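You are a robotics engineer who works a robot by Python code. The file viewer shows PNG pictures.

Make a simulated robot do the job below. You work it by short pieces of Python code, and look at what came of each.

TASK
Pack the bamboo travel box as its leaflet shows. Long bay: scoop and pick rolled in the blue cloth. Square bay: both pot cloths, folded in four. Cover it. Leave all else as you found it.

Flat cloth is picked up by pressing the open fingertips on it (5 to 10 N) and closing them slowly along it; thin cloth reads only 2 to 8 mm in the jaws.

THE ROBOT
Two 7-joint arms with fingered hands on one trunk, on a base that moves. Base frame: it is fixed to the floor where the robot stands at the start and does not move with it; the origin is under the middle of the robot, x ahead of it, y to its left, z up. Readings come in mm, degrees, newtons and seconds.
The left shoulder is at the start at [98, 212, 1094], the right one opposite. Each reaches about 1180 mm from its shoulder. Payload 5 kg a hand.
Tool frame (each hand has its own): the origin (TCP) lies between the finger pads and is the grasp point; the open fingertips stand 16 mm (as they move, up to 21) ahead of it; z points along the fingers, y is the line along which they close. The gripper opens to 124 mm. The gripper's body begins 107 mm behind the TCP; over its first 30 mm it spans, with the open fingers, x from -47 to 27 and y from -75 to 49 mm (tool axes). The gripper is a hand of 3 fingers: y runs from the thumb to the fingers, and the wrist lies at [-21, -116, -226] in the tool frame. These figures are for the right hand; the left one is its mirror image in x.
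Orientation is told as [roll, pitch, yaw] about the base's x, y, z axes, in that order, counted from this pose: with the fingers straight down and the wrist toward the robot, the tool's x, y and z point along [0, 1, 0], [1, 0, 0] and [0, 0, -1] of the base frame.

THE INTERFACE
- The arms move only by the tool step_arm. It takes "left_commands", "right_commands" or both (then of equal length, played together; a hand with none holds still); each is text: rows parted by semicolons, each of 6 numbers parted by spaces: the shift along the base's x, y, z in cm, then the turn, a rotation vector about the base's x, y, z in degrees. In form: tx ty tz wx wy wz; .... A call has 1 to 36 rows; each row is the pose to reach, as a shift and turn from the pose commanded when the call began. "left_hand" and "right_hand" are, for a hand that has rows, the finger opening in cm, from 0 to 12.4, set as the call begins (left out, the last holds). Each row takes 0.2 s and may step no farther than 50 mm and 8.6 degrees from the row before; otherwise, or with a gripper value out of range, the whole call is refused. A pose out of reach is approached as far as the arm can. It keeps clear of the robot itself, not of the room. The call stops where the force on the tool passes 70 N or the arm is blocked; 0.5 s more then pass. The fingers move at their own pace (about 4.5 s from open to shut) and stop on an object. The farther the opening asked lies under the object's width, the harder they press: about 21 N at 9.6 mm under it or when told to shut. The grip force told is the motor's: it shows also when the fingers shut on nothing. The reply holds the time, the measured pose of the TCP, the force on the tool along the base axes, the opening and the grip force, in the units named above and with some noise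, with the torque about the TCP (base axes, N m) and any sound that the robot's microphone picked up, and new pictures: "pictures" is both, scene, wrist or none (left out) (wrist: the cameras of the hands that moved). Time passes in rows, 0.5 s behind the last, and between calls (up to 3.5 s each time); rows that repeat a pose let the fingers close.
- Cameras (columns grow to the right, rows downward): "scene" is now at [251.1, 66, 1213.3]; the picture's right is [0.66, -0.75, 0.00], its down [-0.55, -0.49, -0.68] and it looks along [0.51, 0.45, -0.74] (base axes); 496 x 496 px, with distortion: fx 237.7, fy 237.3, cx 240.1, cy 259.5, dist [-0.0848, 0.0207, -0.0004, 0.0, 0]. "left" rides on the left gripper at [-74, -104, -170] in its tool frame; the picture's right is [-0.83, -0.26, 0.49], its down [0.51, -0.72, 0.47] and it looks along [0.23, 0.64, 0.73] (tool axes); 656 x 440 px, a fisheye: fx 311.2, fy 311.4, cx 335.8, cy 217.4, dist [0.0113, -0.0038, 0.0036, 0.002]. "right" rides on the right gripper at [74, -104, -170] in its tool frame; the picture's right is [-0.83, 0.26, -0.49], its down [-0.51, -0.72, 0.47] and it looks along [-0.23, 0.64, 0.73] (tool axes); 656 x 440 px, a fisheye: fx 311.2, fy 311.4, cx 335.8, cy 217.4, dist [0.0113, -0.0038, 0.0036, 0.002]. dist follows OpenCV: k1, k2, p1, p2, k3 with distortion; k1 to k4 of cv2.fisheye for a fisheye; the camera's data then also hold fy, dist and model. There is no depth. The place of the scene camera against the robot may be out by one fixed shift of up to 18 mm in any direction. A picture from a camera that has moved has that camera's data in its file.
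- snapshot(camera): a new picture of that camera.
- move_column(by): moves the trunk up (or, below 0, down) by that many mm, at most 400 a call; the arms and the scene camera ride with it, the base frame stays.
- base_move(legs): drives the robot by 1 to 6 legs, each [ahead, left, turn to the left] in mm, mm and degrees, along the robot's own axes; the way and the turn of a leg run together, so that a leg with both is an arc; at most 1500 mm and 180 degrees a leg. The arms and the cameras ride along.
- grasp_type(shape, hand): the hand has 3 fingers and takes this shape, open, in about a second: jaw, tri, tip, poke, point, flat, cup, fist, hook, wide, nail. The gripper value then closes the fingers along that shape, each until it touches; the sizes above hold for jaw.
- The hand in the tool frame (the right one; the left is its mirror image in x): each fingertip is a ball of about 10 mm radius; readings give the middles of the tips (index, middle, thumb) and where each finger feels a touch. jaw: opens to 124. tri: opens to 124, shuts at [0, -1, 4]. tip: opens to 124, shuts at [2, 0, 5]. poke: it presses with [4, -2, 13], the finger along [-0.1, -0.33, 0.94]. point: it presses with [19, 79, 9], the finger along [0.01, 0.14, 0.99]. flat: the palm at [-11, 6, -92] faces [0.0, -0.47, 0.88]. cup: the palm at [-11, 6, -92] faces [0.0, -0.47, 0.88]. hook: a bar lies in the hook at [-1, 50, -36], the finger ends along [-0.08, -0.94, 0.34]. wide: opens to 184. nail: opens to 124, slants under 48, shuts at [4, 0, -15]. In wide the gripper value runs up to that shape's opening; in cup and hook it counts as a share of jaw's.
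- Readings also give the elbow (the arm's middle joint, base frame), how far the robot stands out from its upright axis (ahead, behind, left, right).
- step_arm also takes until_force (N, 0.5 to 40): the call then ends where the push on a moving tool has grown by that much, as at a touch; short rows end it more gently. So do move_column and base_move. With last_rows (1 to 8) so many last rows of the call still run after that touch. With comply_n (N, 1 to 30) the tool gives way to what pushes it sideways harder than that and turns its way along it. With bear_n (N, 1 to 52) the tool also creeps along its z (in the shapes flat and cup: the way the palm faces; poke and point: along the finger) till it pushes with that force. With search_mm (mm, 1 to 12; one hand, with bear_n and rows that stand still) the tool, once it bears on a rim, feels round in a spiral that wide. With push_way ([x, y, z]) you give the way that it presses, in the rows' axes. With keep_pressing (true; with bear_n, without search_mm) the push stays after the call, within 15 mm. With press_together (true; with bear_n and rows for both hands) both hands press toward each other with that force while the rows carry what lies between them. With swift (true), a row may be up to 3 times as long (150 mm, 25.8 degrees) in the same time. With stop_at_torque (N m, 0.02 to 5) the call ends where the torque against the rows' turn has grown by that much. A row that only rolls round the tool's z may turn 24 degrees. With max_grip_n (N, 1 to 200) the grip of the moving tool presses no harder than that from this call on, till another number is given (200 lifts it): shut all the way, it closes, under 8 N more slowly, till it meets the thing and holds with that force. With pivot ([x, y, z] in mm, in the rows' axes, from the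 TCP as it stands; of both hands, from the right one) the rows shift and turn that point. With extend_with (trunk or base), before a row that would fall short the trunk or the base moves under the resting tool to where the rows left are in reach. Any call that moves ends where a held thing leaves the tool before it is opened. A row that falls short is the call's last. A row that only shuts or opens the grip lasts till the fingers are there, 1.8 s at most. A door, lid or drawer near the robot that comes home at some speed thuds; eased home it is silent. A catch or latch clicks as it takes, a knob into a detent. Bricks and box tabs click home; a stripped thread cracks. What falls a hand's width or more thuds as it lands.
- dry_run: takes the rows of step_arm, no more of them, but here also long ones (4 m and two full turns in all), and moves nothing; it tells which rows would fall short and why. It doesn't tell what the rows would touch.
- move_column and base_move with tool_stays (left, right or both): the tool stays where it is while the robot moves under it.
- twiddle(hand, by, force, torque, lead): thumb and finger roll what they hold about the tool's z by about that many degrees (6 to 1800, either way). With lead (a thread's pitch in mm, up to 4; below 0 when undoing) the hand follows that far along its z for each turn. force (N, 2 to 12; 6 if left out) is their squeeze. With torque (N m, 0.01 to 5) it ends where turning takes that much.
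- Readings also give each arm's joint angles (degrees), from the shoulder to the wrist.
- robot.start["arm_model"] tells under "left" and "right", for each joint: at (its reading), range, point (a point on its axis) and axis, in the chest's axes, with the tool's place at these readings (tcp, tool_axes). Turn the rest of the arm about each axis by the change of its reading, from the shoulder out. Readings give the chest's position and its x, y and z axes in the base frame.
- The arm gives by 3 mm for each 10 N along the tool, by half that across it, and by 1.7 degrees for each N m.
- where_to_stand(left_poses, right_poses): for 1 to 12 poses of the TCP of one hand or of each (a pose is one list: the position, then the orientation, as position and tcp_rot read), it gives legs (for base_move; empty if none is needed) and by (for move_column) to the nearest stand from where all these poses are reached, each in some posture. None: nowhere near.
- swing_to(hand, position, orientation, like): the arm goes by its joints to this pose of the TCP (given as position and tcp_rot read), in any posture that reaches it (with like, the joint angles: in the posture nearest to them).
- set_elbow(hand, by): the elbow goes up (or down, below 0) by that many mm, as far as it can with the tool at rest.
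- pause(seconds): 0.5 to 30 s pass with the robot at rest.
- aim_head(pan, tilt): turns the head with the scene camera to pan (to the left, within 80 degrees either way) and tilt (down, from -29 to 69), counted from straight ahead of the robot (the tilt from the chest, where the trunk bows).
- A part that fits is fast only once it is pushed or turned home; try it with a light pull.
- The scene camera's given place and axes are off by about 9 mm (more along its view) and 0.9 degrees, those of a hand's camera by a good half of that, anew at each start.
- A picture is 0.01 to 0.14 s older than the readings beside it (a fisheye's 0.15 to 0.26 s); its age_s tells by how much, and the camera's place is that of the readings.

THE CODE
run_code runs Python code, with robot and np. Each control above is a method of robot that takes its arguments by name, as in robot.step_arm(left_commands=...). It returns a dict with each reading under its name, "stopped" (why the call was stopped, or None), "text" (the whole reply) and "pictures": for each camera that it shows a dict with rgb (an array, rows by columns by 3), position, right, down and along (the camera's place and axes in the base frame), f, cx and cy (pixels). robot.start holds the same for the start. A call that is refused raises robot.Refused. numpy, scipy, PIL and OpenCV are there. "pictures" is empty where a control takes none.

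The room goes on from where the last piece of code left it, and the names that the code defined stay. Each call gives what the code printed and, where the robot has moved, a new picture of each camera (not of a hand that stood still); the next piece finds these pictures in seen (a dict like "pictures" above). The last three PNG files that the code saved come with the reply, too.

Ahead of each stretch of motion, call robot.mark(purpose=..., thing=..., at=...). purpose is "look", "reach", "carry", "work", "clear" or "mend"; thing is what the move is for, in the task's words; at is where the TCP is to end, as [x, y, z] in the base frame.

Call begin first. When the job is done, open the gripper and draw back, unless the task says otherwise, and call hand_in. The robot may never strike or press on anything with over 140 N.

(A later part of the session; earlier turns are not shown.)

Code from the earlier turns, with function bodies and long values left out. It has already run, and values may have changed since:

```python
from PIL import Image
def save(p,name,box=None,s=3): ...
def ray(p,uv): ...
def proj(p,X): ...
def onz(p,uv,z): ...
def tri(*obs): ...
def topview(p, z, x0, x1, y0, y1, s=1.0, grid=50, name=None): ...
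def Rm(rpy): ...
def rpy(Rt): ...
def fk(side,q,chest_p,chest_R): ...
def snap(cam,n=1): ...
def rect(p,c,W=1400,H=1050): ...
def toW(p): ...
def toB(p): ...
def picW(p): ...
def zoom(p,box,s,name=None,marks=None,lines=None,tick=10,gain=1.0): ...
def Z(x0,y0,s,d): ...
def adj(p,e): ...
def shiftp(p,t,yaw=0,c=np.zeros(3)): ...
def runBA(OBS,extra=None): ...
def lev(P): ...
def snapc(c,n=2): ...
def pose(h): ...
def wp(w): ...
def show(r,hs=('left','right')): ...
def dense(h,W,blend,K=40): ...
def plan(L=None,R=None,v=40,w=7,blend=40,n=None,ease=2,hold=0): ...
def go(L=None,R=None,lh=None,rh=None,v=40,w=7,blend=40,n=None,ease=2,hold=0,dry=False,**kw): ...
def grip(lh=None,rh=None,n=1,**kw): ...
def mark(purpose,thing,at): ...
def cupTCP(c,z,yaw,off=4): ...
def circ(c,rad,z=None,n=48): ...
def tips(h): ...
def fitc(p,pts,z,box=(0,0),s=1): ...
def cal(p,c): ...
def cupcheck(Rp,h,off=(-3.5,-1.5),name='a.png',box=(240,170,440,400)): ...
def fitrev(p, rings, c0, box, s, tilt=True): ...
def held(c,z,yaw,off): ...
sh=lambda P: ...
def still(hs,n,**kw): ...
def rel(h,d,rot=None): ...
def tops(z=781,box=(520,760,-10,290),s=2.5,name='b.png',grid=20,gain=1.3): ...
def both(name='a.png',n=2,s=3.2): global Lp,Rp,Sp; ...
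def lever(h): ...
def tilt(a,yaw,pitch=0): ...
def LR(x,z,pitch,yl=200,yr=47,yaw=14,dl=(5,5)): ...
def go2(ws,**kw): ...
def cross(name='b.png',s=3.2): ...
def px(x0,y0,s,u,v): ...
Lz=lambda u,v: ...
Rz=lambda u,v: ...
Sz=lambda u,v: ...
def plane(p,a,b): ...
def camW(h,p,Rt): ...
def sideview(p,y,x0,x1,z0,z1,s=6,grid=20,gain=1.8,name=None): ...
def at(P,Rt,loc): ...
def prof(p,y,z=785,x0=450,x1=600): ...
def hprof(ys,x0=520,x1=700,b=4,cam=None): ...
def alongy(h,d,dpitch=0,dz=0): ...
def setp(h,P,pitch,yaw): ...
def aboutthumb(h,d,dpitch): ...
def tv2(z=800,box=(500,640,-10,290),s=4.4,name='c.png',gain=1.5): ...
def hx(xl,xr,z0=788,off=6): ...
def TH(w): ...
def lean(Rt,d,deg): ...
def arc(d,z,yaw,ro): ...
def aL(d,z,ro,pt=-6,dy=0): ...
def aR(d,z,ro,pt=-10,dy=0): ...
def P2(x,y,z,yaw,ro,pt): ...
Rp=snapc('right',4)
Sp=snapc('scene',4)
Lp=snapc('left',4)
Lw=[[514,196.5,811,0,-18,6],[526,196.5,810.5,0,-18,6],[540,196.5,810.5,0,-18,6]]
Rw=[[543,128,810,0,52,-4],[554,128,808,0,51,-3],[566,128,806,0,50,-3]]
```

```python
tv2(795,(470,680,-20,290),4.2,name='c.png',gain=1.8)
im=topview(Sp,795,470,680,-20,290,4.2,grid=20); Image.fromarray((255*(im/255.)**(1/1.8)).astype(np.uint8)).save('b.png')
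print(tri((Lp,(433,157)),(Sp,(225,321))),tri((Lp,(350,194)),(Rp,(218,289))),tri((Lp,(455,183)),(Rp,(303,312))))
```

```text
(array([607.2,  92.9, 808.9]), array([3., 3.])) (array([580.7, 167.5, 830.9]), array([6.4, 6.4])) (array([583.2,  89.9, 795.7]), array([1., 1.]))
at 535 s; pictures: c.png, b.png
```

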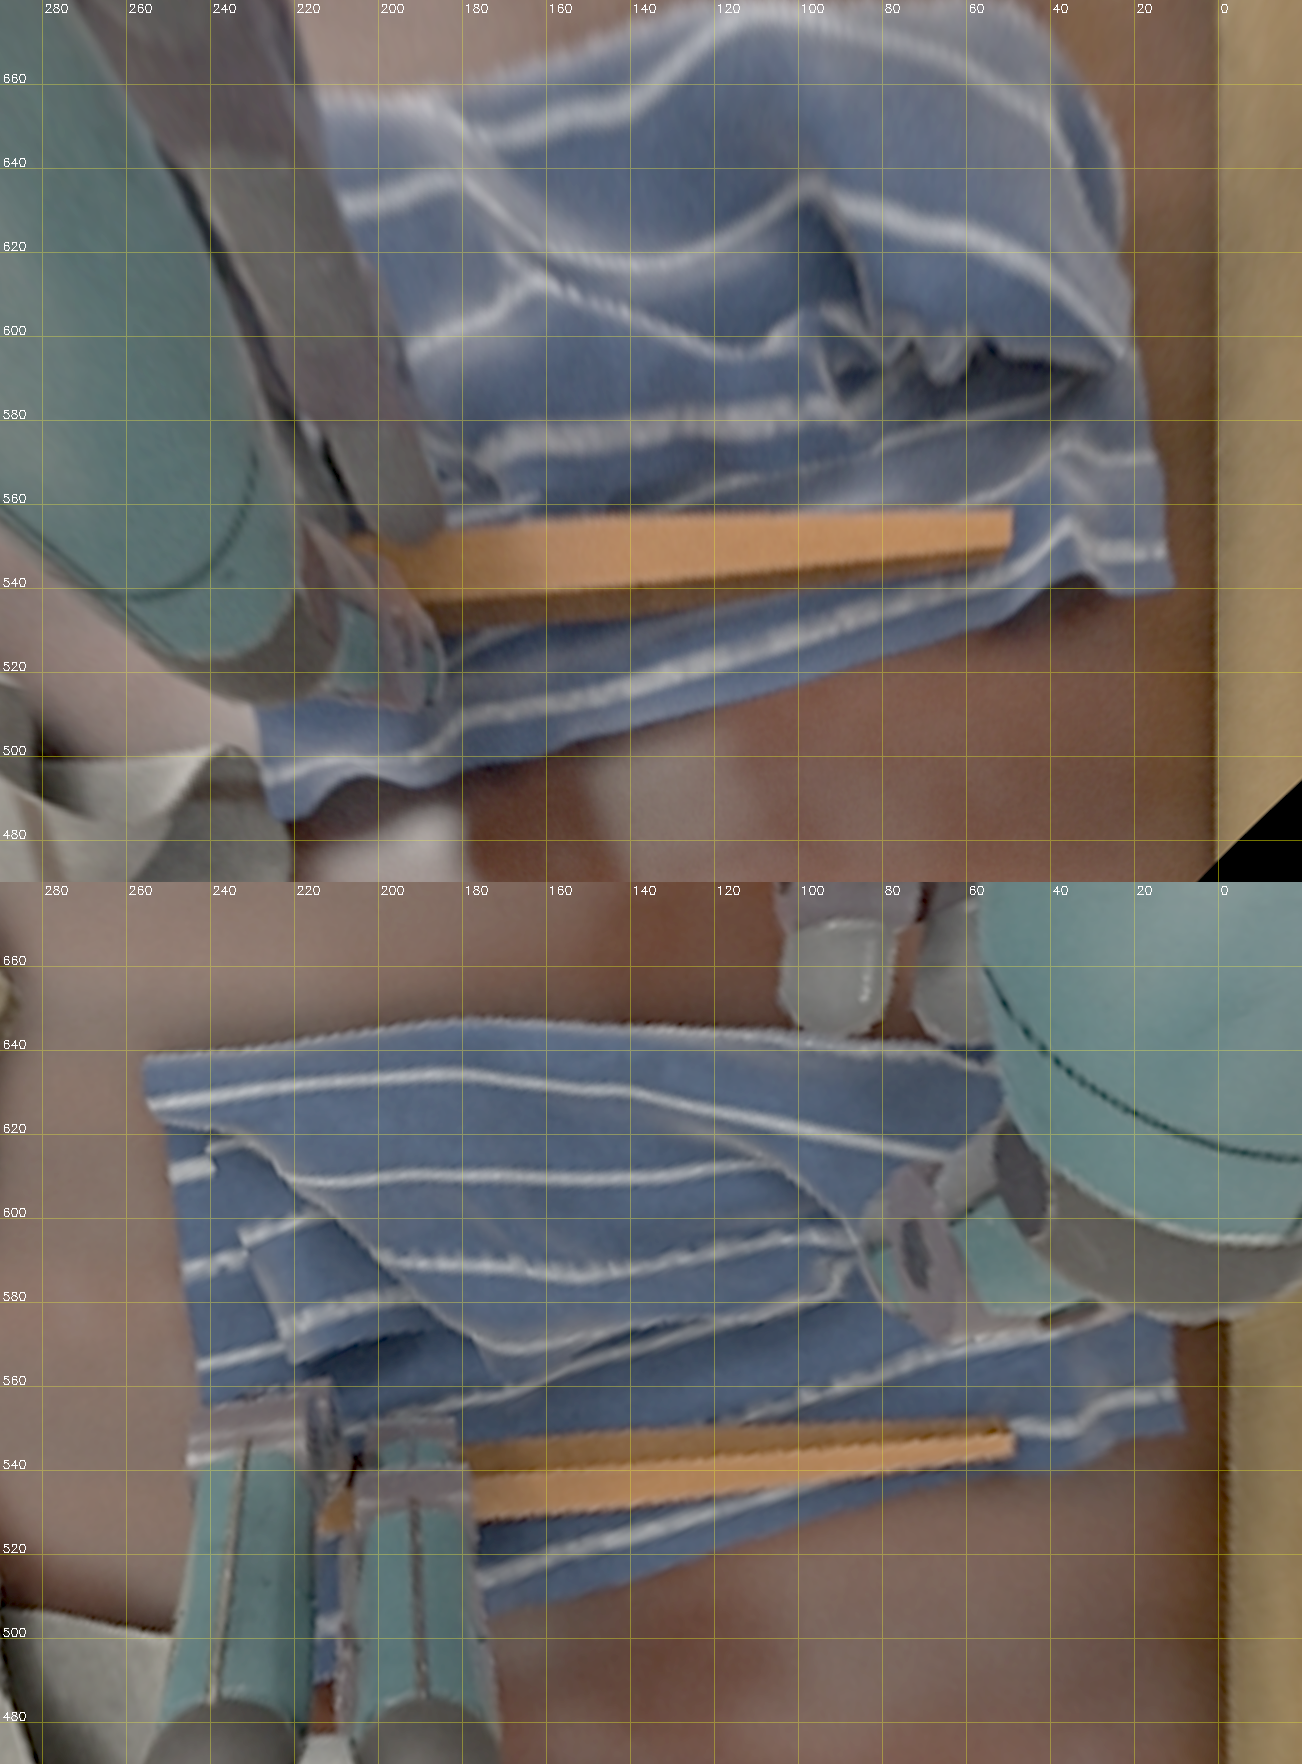

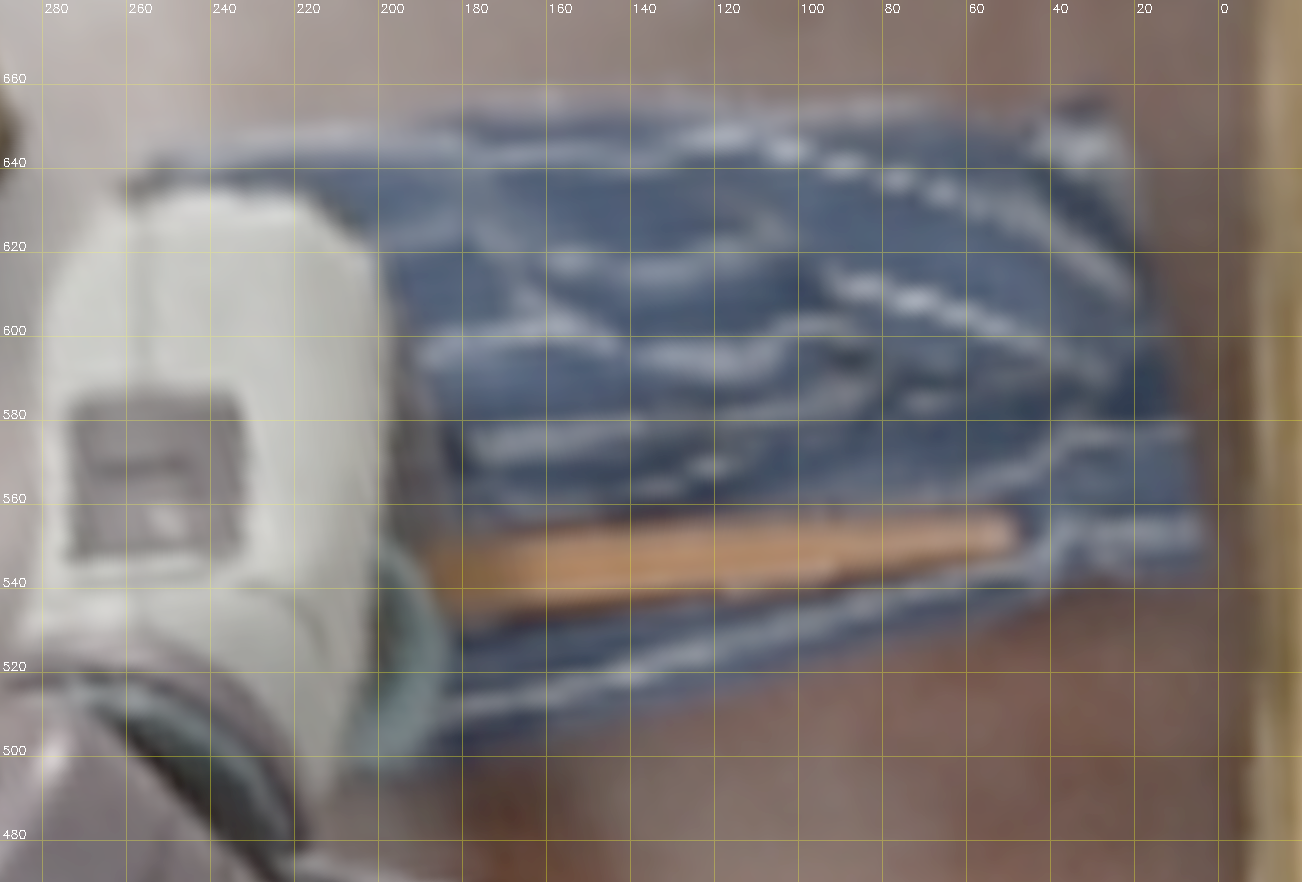

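```python
mark('mend','blue cloth',[579,140,803])
Lw=[[532,205,835,0,-16,4],[545,330,895,0,-10,0],[570,400,915,0,-6,0],[570,400,915,0,-6,0]]
Rw=[[640,104,885,0,34,-2],[615,115,880,0,20,4],[582,140,845,0,3,10],[579,140,804,0,2,10]]
r=go(L=Lw,R=Rw,v=[20,40,30,12],hold=1,rh=28)
print(tips('right'))
both()
zoom(Sp,(160,280,260,360),12,name='b.png',gain=1.6)
```

```text
L p [570.5 400.  914.3] rpy [ 0.1 -5.9  0.1] F [ 0.2  0.3 -0.7] T [-6. -2. -5.] w 3.9 g 10.2 elb [  57.  649. 1179.]
R p [579.3 140.8 805. ] rpy [0.  2.1 9.7] F [-0.2  0.1  1.5] T [-8. -5.  1.] w 28.3 g 0.2 elb [ 389. -328. 1094.]
t 538.6 stopped: None ['left_touch: [[-8.5, 4.7, 4.7], [15.0, 4.4, 4.4], [1.4, -7.8, 4.6]]', "left joints allow a turn about the tool's z of: [210.0, -80.0]", "right joints allow a turn about the tool's z of: [110.0, -230.0]"]
[[601.4 153.8 799.5]
 [605.2 129.2 799.9]
 [554.2 136.5 802.5]]
at 539 s; pictures: scene, right, left, a.png, b.png
```

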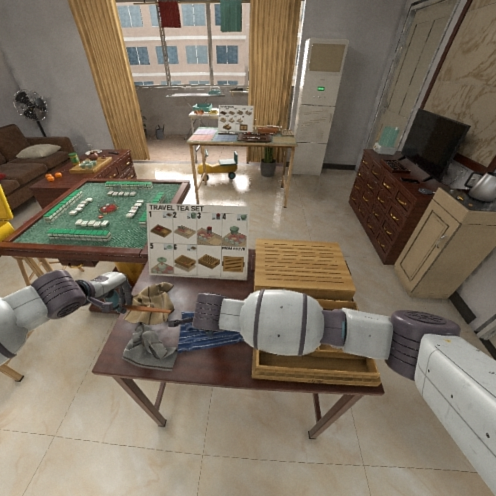

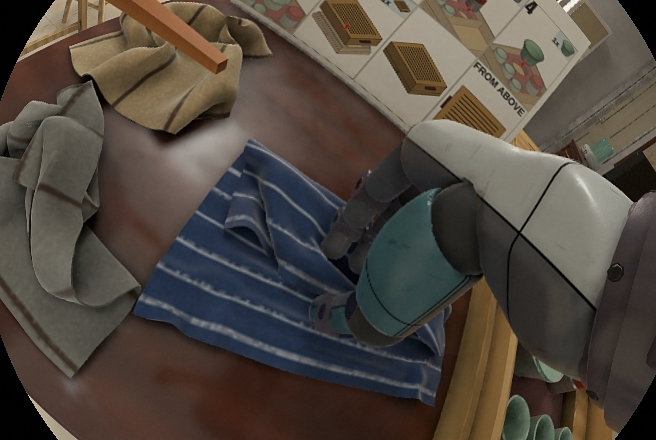

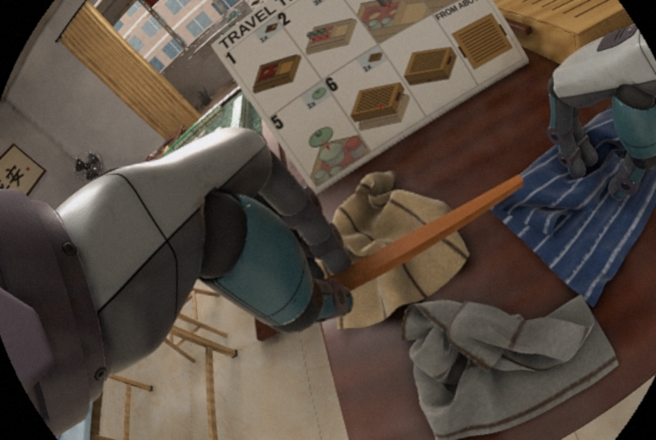

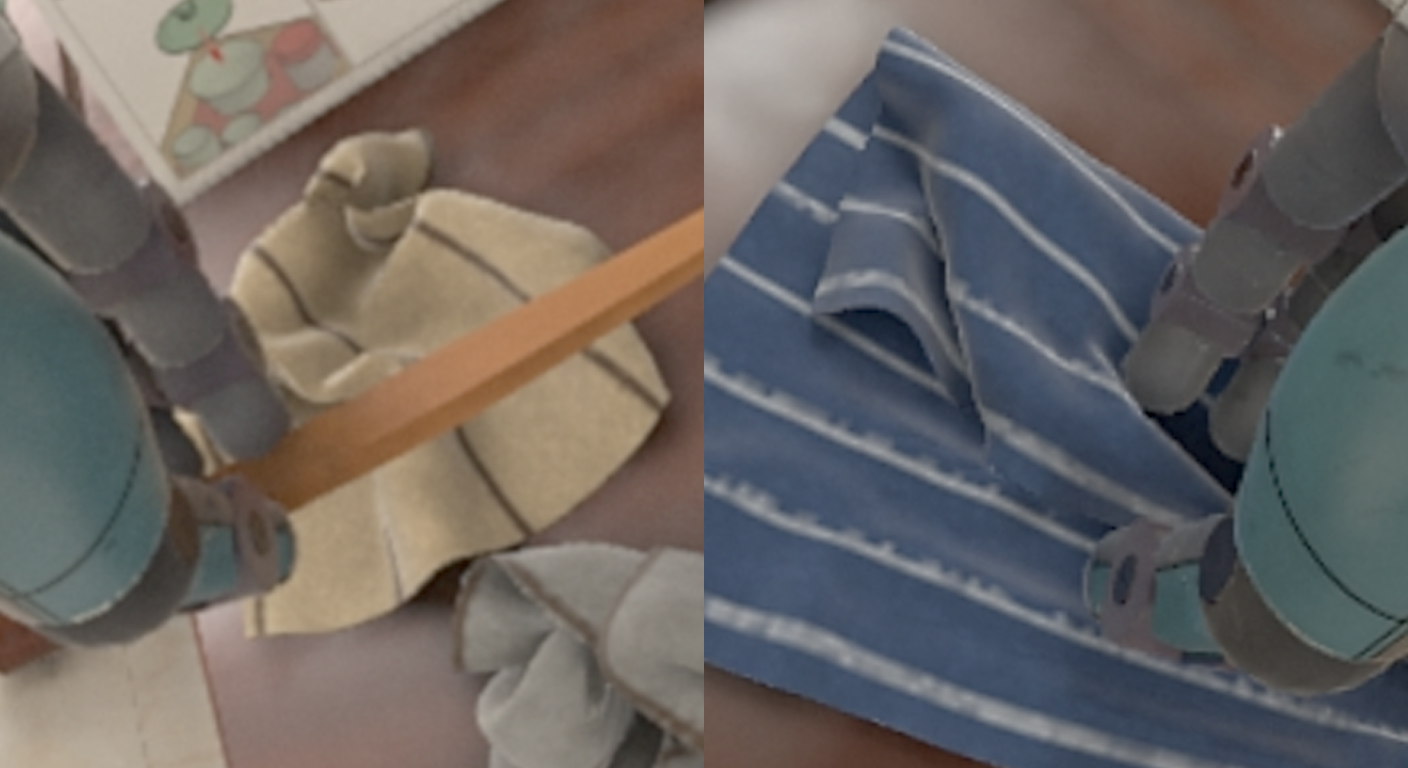

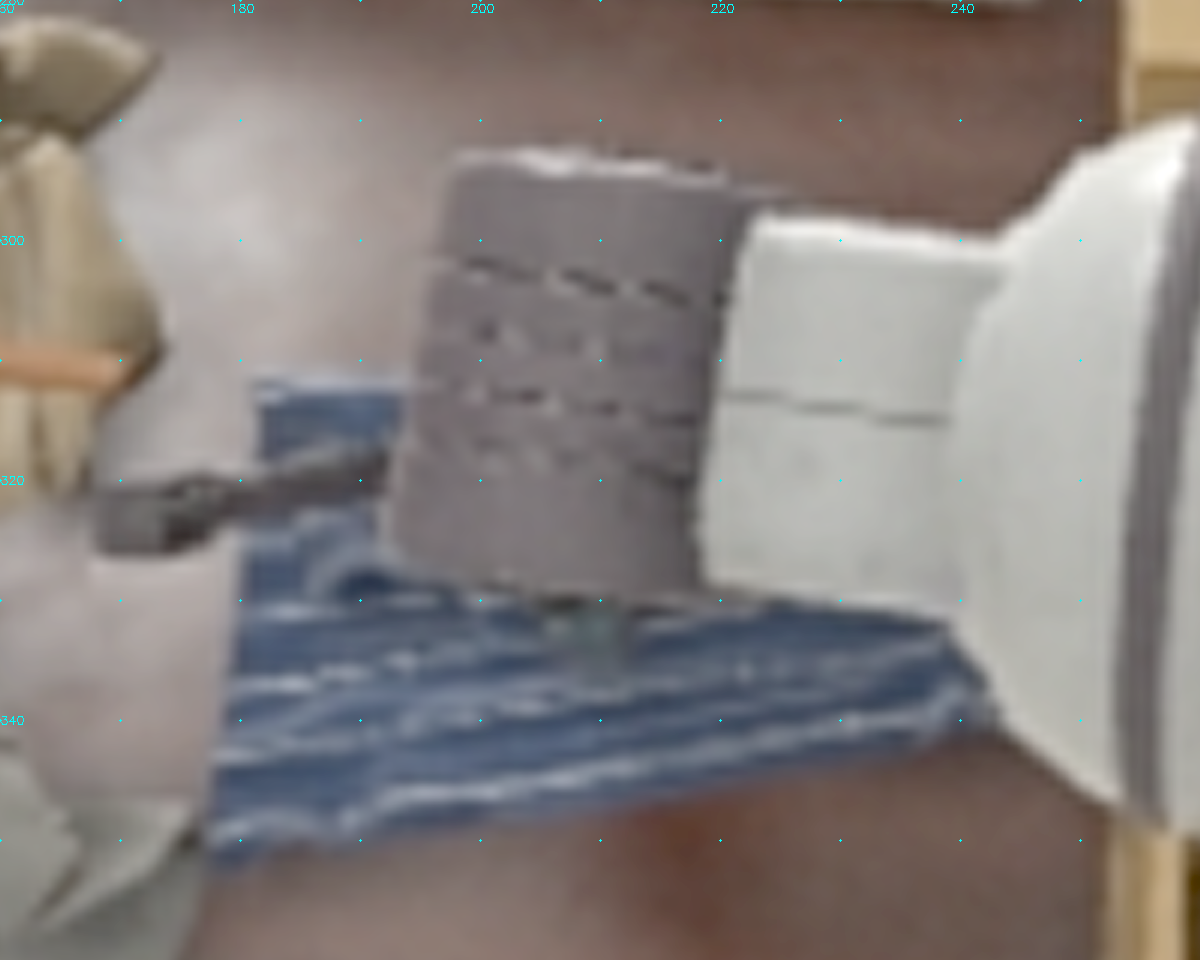

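```python
r=go(R=[[576,140,801,0,-5,10],[577,140,799.5,0,-5,10]],n=6,ease=0.5,hold=2,rh=0,max_grip_n=14)
print(tips('right'))
r=go(R=[[582,140,830,0,-2,10]],v=10,hold=1)
both()
```

```text
R p [576.8 139.6 798.8] rpy [ 0.  -5.  10.1] F [0.4 0.2 0. ] T [-5.  1.  1.] w 0.0 g 14.2 elb [ 375. -337. 1081.]
t 540.7 stopped: None ['left_touch: [[-8.7, 3.6, 5.1], [15.2, 4.0, 4.4], [0.6, -7.5, 5.3]]', "right joints allow a turn about the tool's z of: [100.0, -80.0]"]
[[581.8 150.2 793.1]
 [584.3 124.2 795. ]
 [569.1 137.5 793.9]]
R p [582.5 140.  830.1] rpy [ 0.3 -2.2 10.1] F [ 0.1 -0.2 -0.1] T [2. 1. 6.] w 0.0 g 14.1 elb [ 387. -339. 1097.]
t 542.3 stopped: None ['left_touch: [[-9.4, 4.1, 5.2], [15.1, 4.3, 4.9], [1.1, -8.6, 5.6]]', "right joints allow a turn about the tool's z of: [60.0, -70.0]"]
at 542 s; pictures: scene, right, a.png
```

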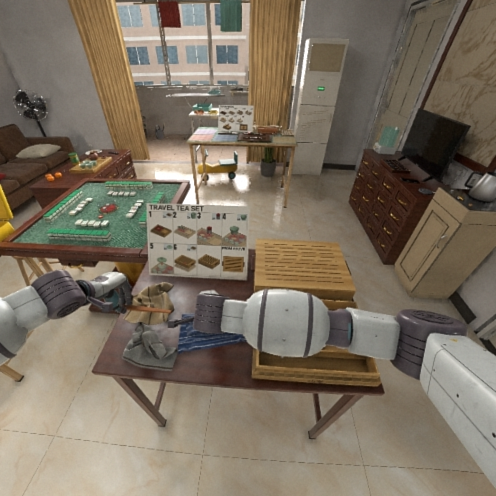

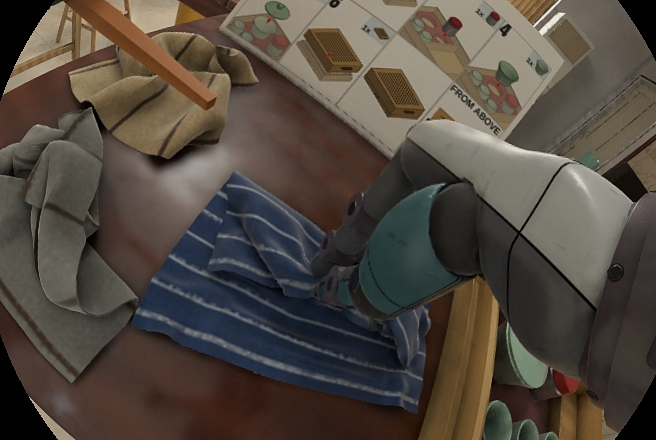

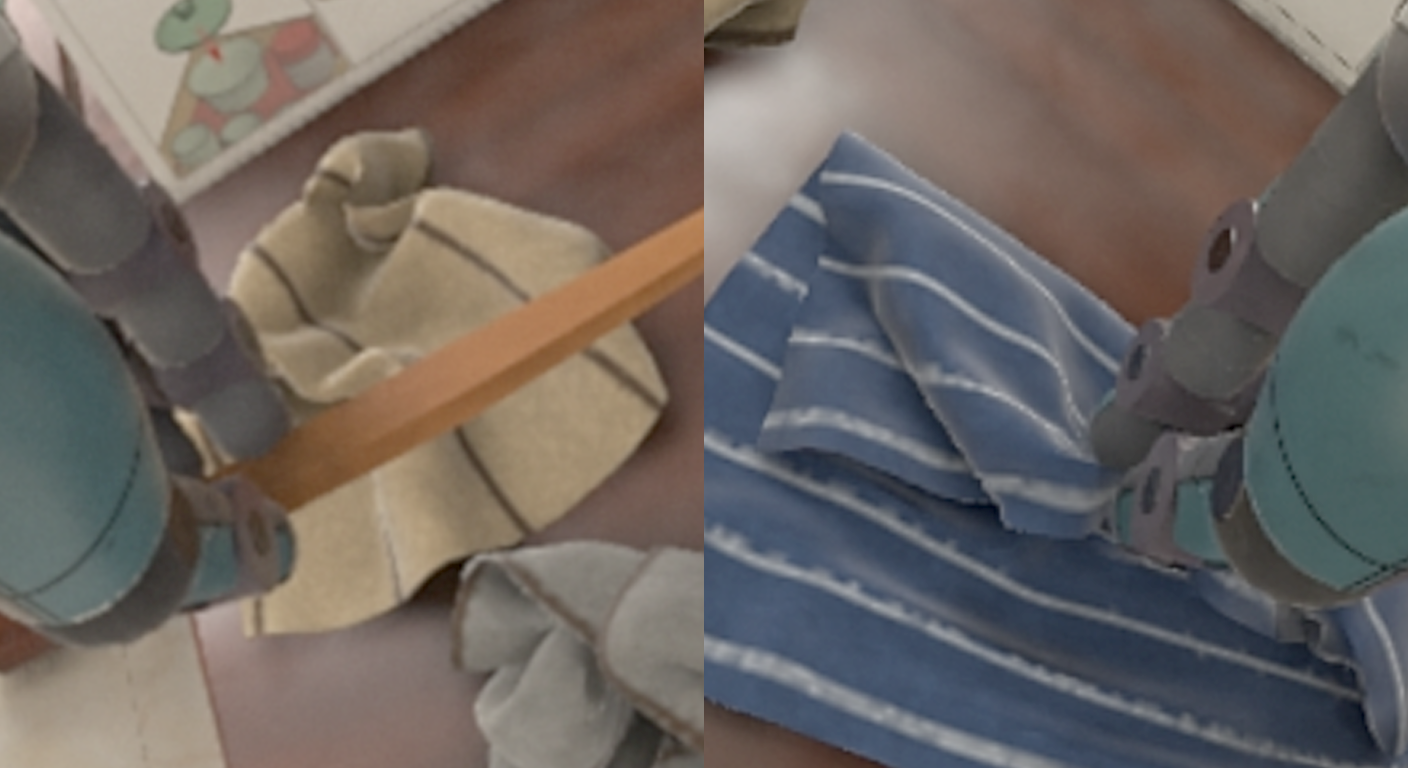

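```python
mark('mend','blue cloth',[722,150,806])
r=go(R=[[600,140,862,0,0,10],[645,143,872,0,-8,10],[695,148,848,0,-18,10],[722,152,812,0,-22,10]],v=18,hold=1)
both()
zoom(Sp,(160,260,260,360),11,name='b.png',gain=1.6)
zoom(Lp,(440,60,656,320),5,name='c.png',gain=1.6)
```

```text
R p [722.1 152.2 811.7] rpy [ -0.3 -22.   10.2] F [ 0.5 -0.5 -0.5] T [ 4.  2. 12.] w 0.0 g 14.1 elb [ 392. -304. 1090.]
t 545.4 stopped: None ['left_touch: [[-8.9, 4.3, 5.4], [14.7, 4.6, 5.5], [1.1, -8.3, 5.7]]', "right joints allow a turn about the tool's z of: [140.0, -360.0]"]
at 546 s; pictures: scene, right, a.png, b.png, c.png
```

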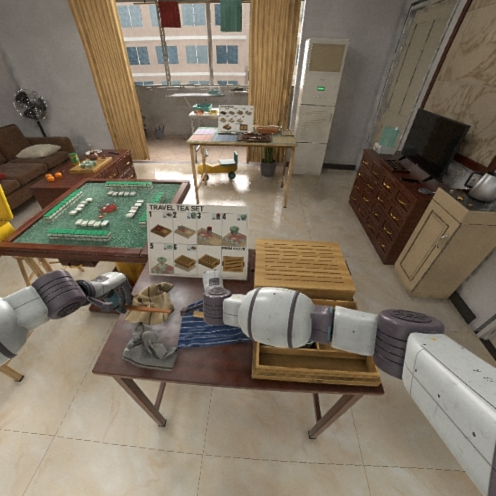

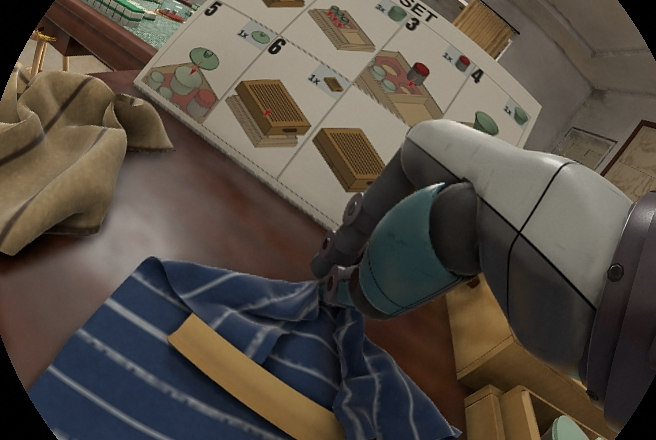

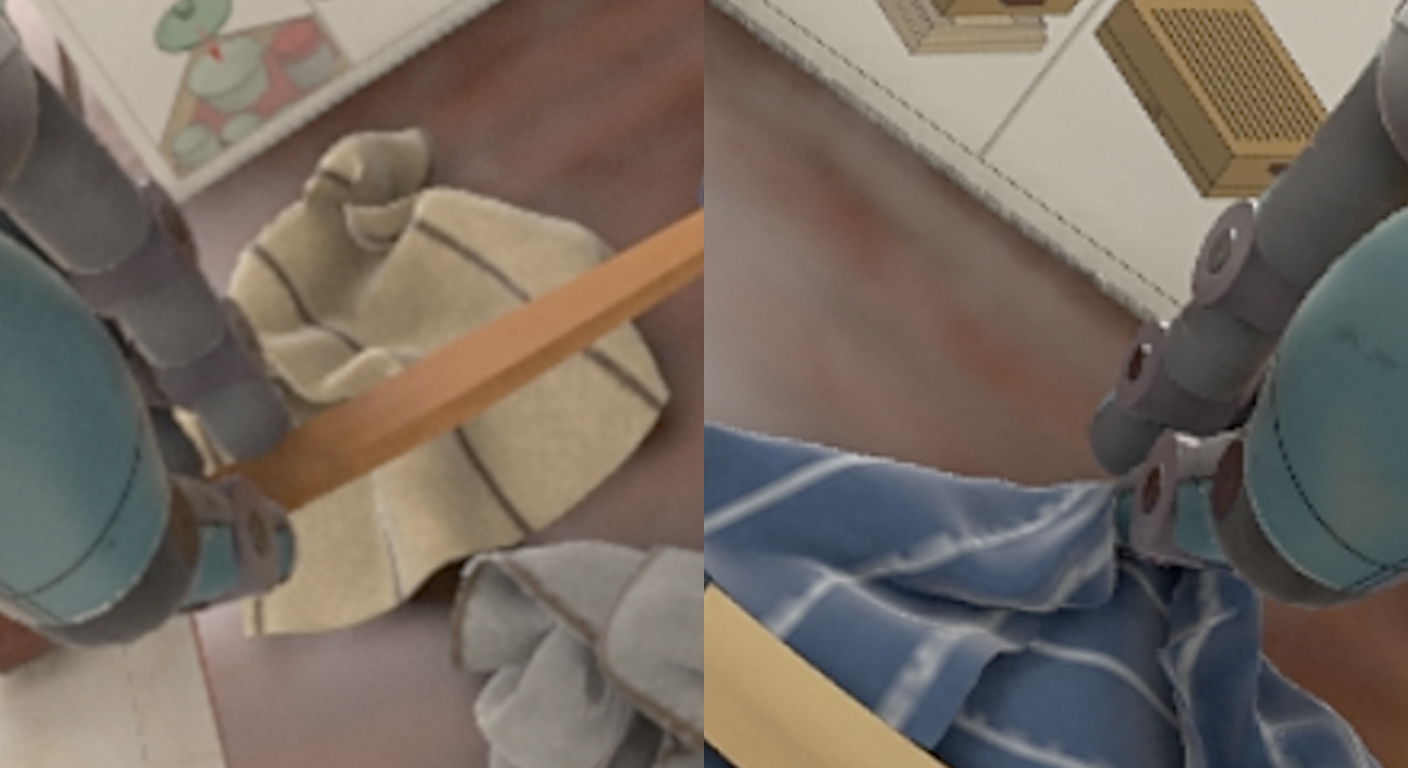

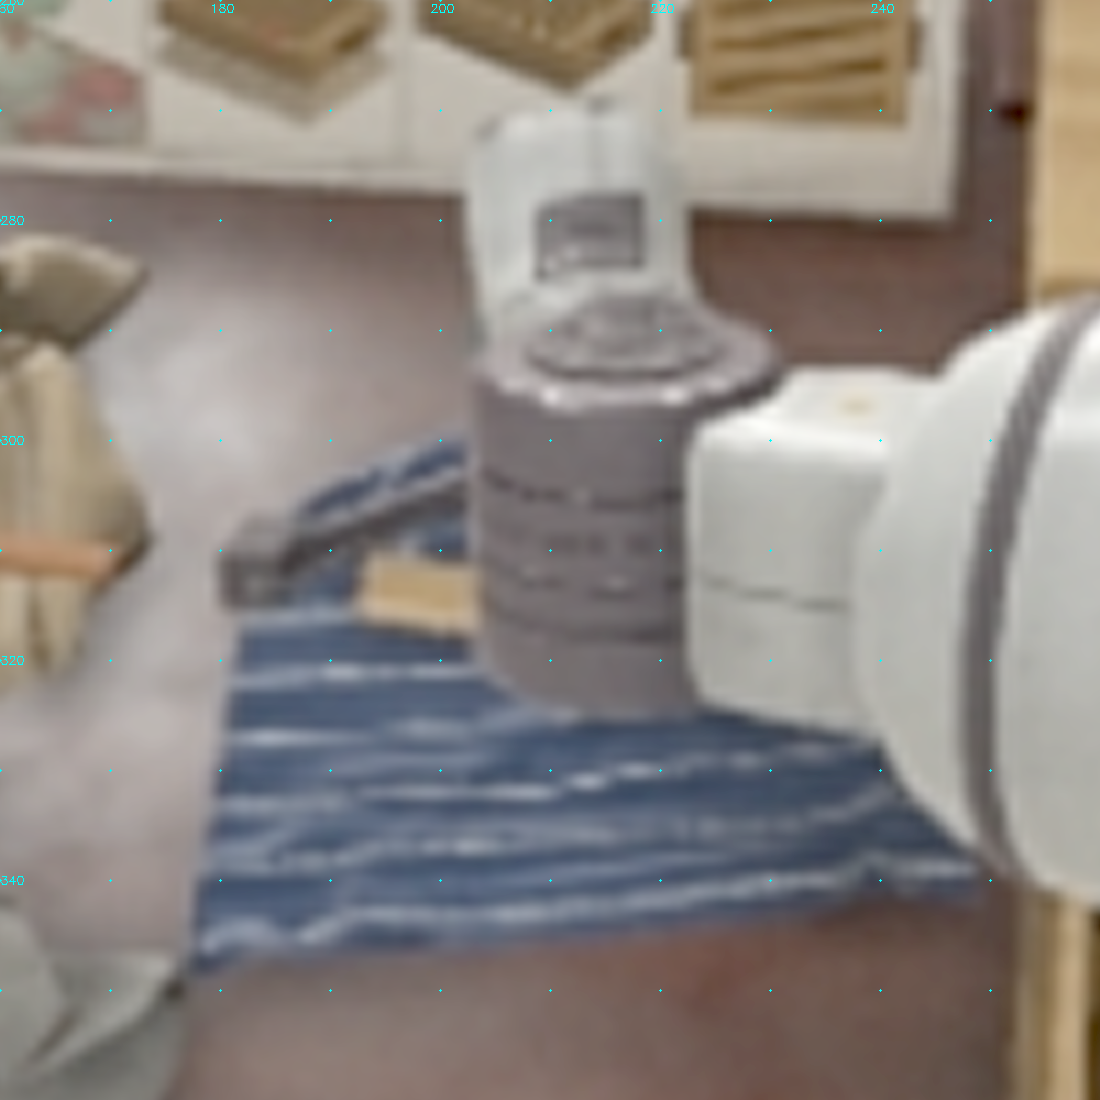

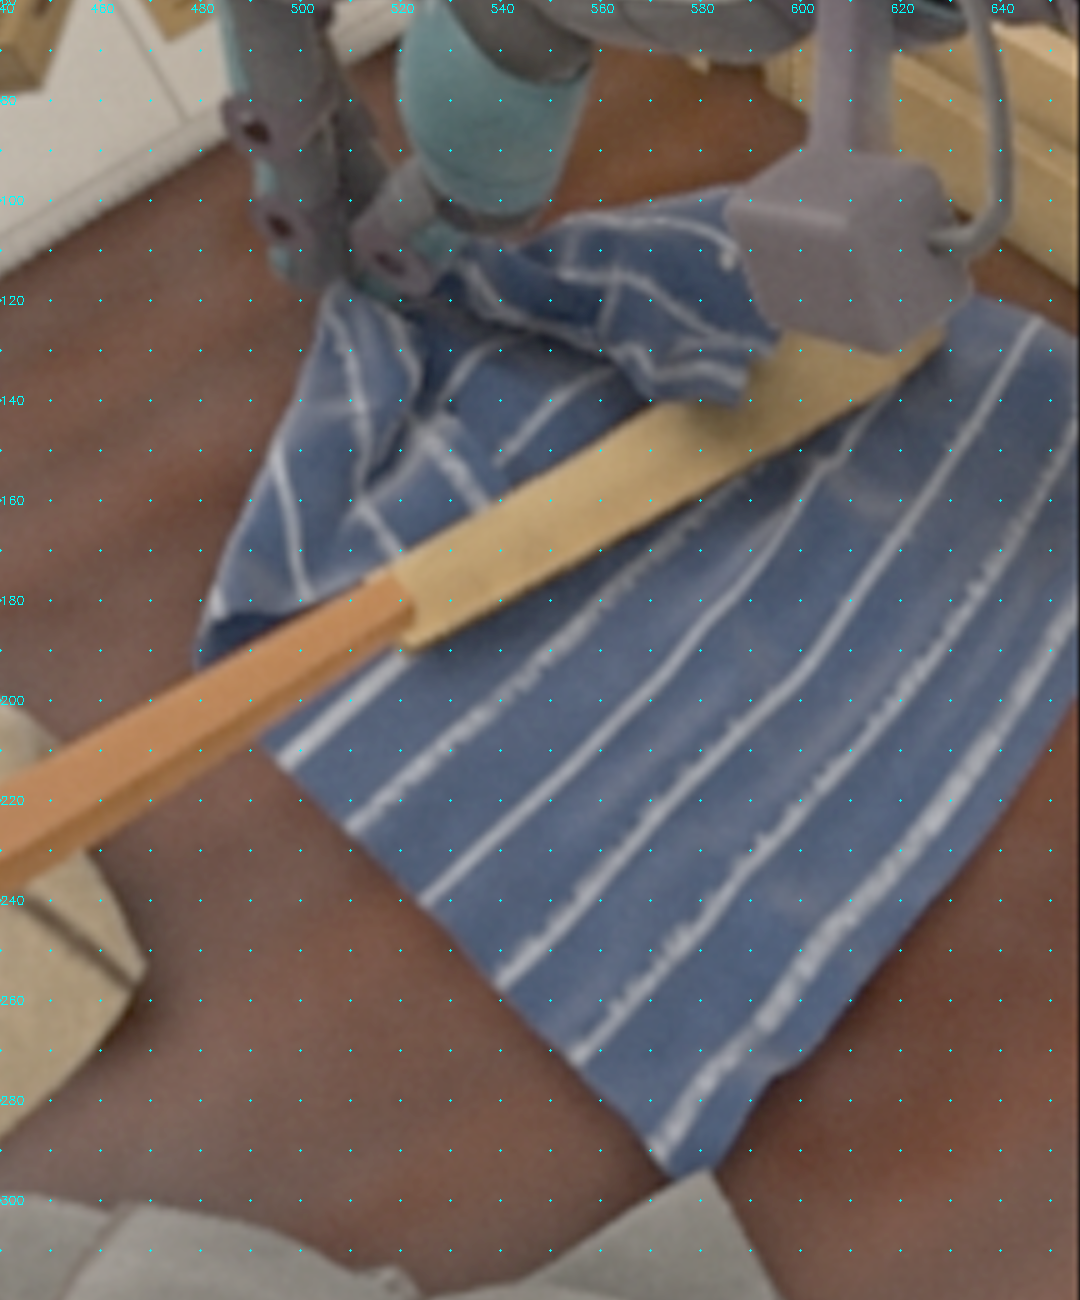

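```python
tv2(785,(470,740,-20,290),3.2,name='c.png',gain=1.8)
print([np.round(onz(Lp,uv,797)) for uv in [(512,175),(522,190),(628,127)]])
print([np.round(onz(Rp,uv,791.5)) for uv in [(192,314),(168,340),(296,438),(340,410)]])
```

```text
[array([652., 211., 797.]), array([628., 215., 797.]), array([614.,  50., 797.])]
[array([641., 213., 792.]), array([620., 214., 792.]), array([612., 138., 792.]), array([640., 118., 792.])]
at 546 s; pictures: c.png
```

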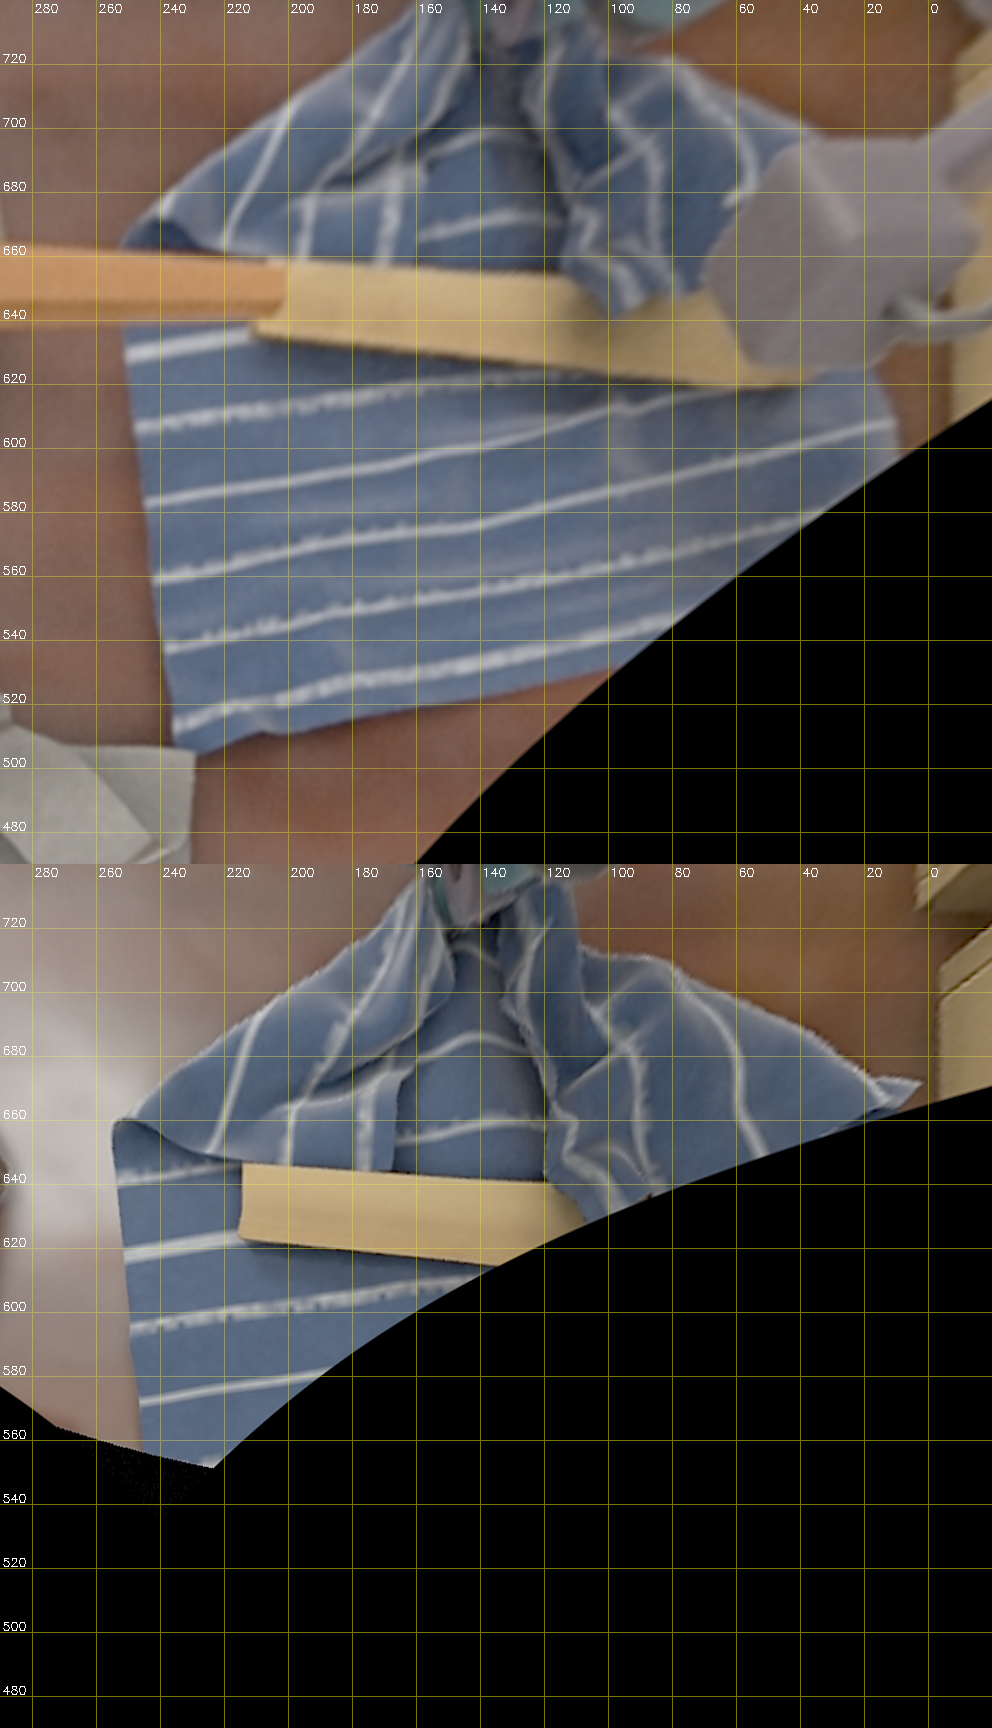

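```python
mark('carry','pick',[638,191,815])
Lw=[[565,380,905,0,-8,0],[585,230,860,0,-10,-2],[615,192,826,0,-10,-3],[636,191,822,0,-10,-3]]
Rw=[[724,150,816,0,8,5],[727,148,818,0,32,0],[728,147,818,0,36,0],[728,147,818,0,36,0]]
r=go(L=Lw,R=Rw,v=[30,36,20,9],hold=1)
both()
zoom(Rp,(130,190,440,440),4.5,name='b.png',gain=1.6)
zoom(Lp,(280,80,620,380),4,name='c.png',gain=1.8)
```

```text
L p [636.2 191.5 822.2] rpy [  0.1 -10.1  -3.1] F [ 0.3  0.1 -0.4] T [-2.  4. -3.] w 3.9 g 9.8 elb [ 136.  495. 1003.]
R p [727.4 147.3 817.9] rpy [-0.  35.8 -0.3] F [-0.   1.2  0.5] T [-21.  -4.   4.] w 0.0 g 14.2 elb [ 441. -162. 1161.]
t 549.3 stopped: None ['left_touch: [[-8.6, 3.7, 5.0], [15.0, 4.3, 5.0], [1.5, -7.8, 4.4]]', "left joints allow a turn about the tool's z of: [140.0, -90.0]", "right joints allow a turn about the tool's z of: [30.0, -60.0]"]
at 549 s; pictures: scene, right, left, a.png, b.png, c.png
```

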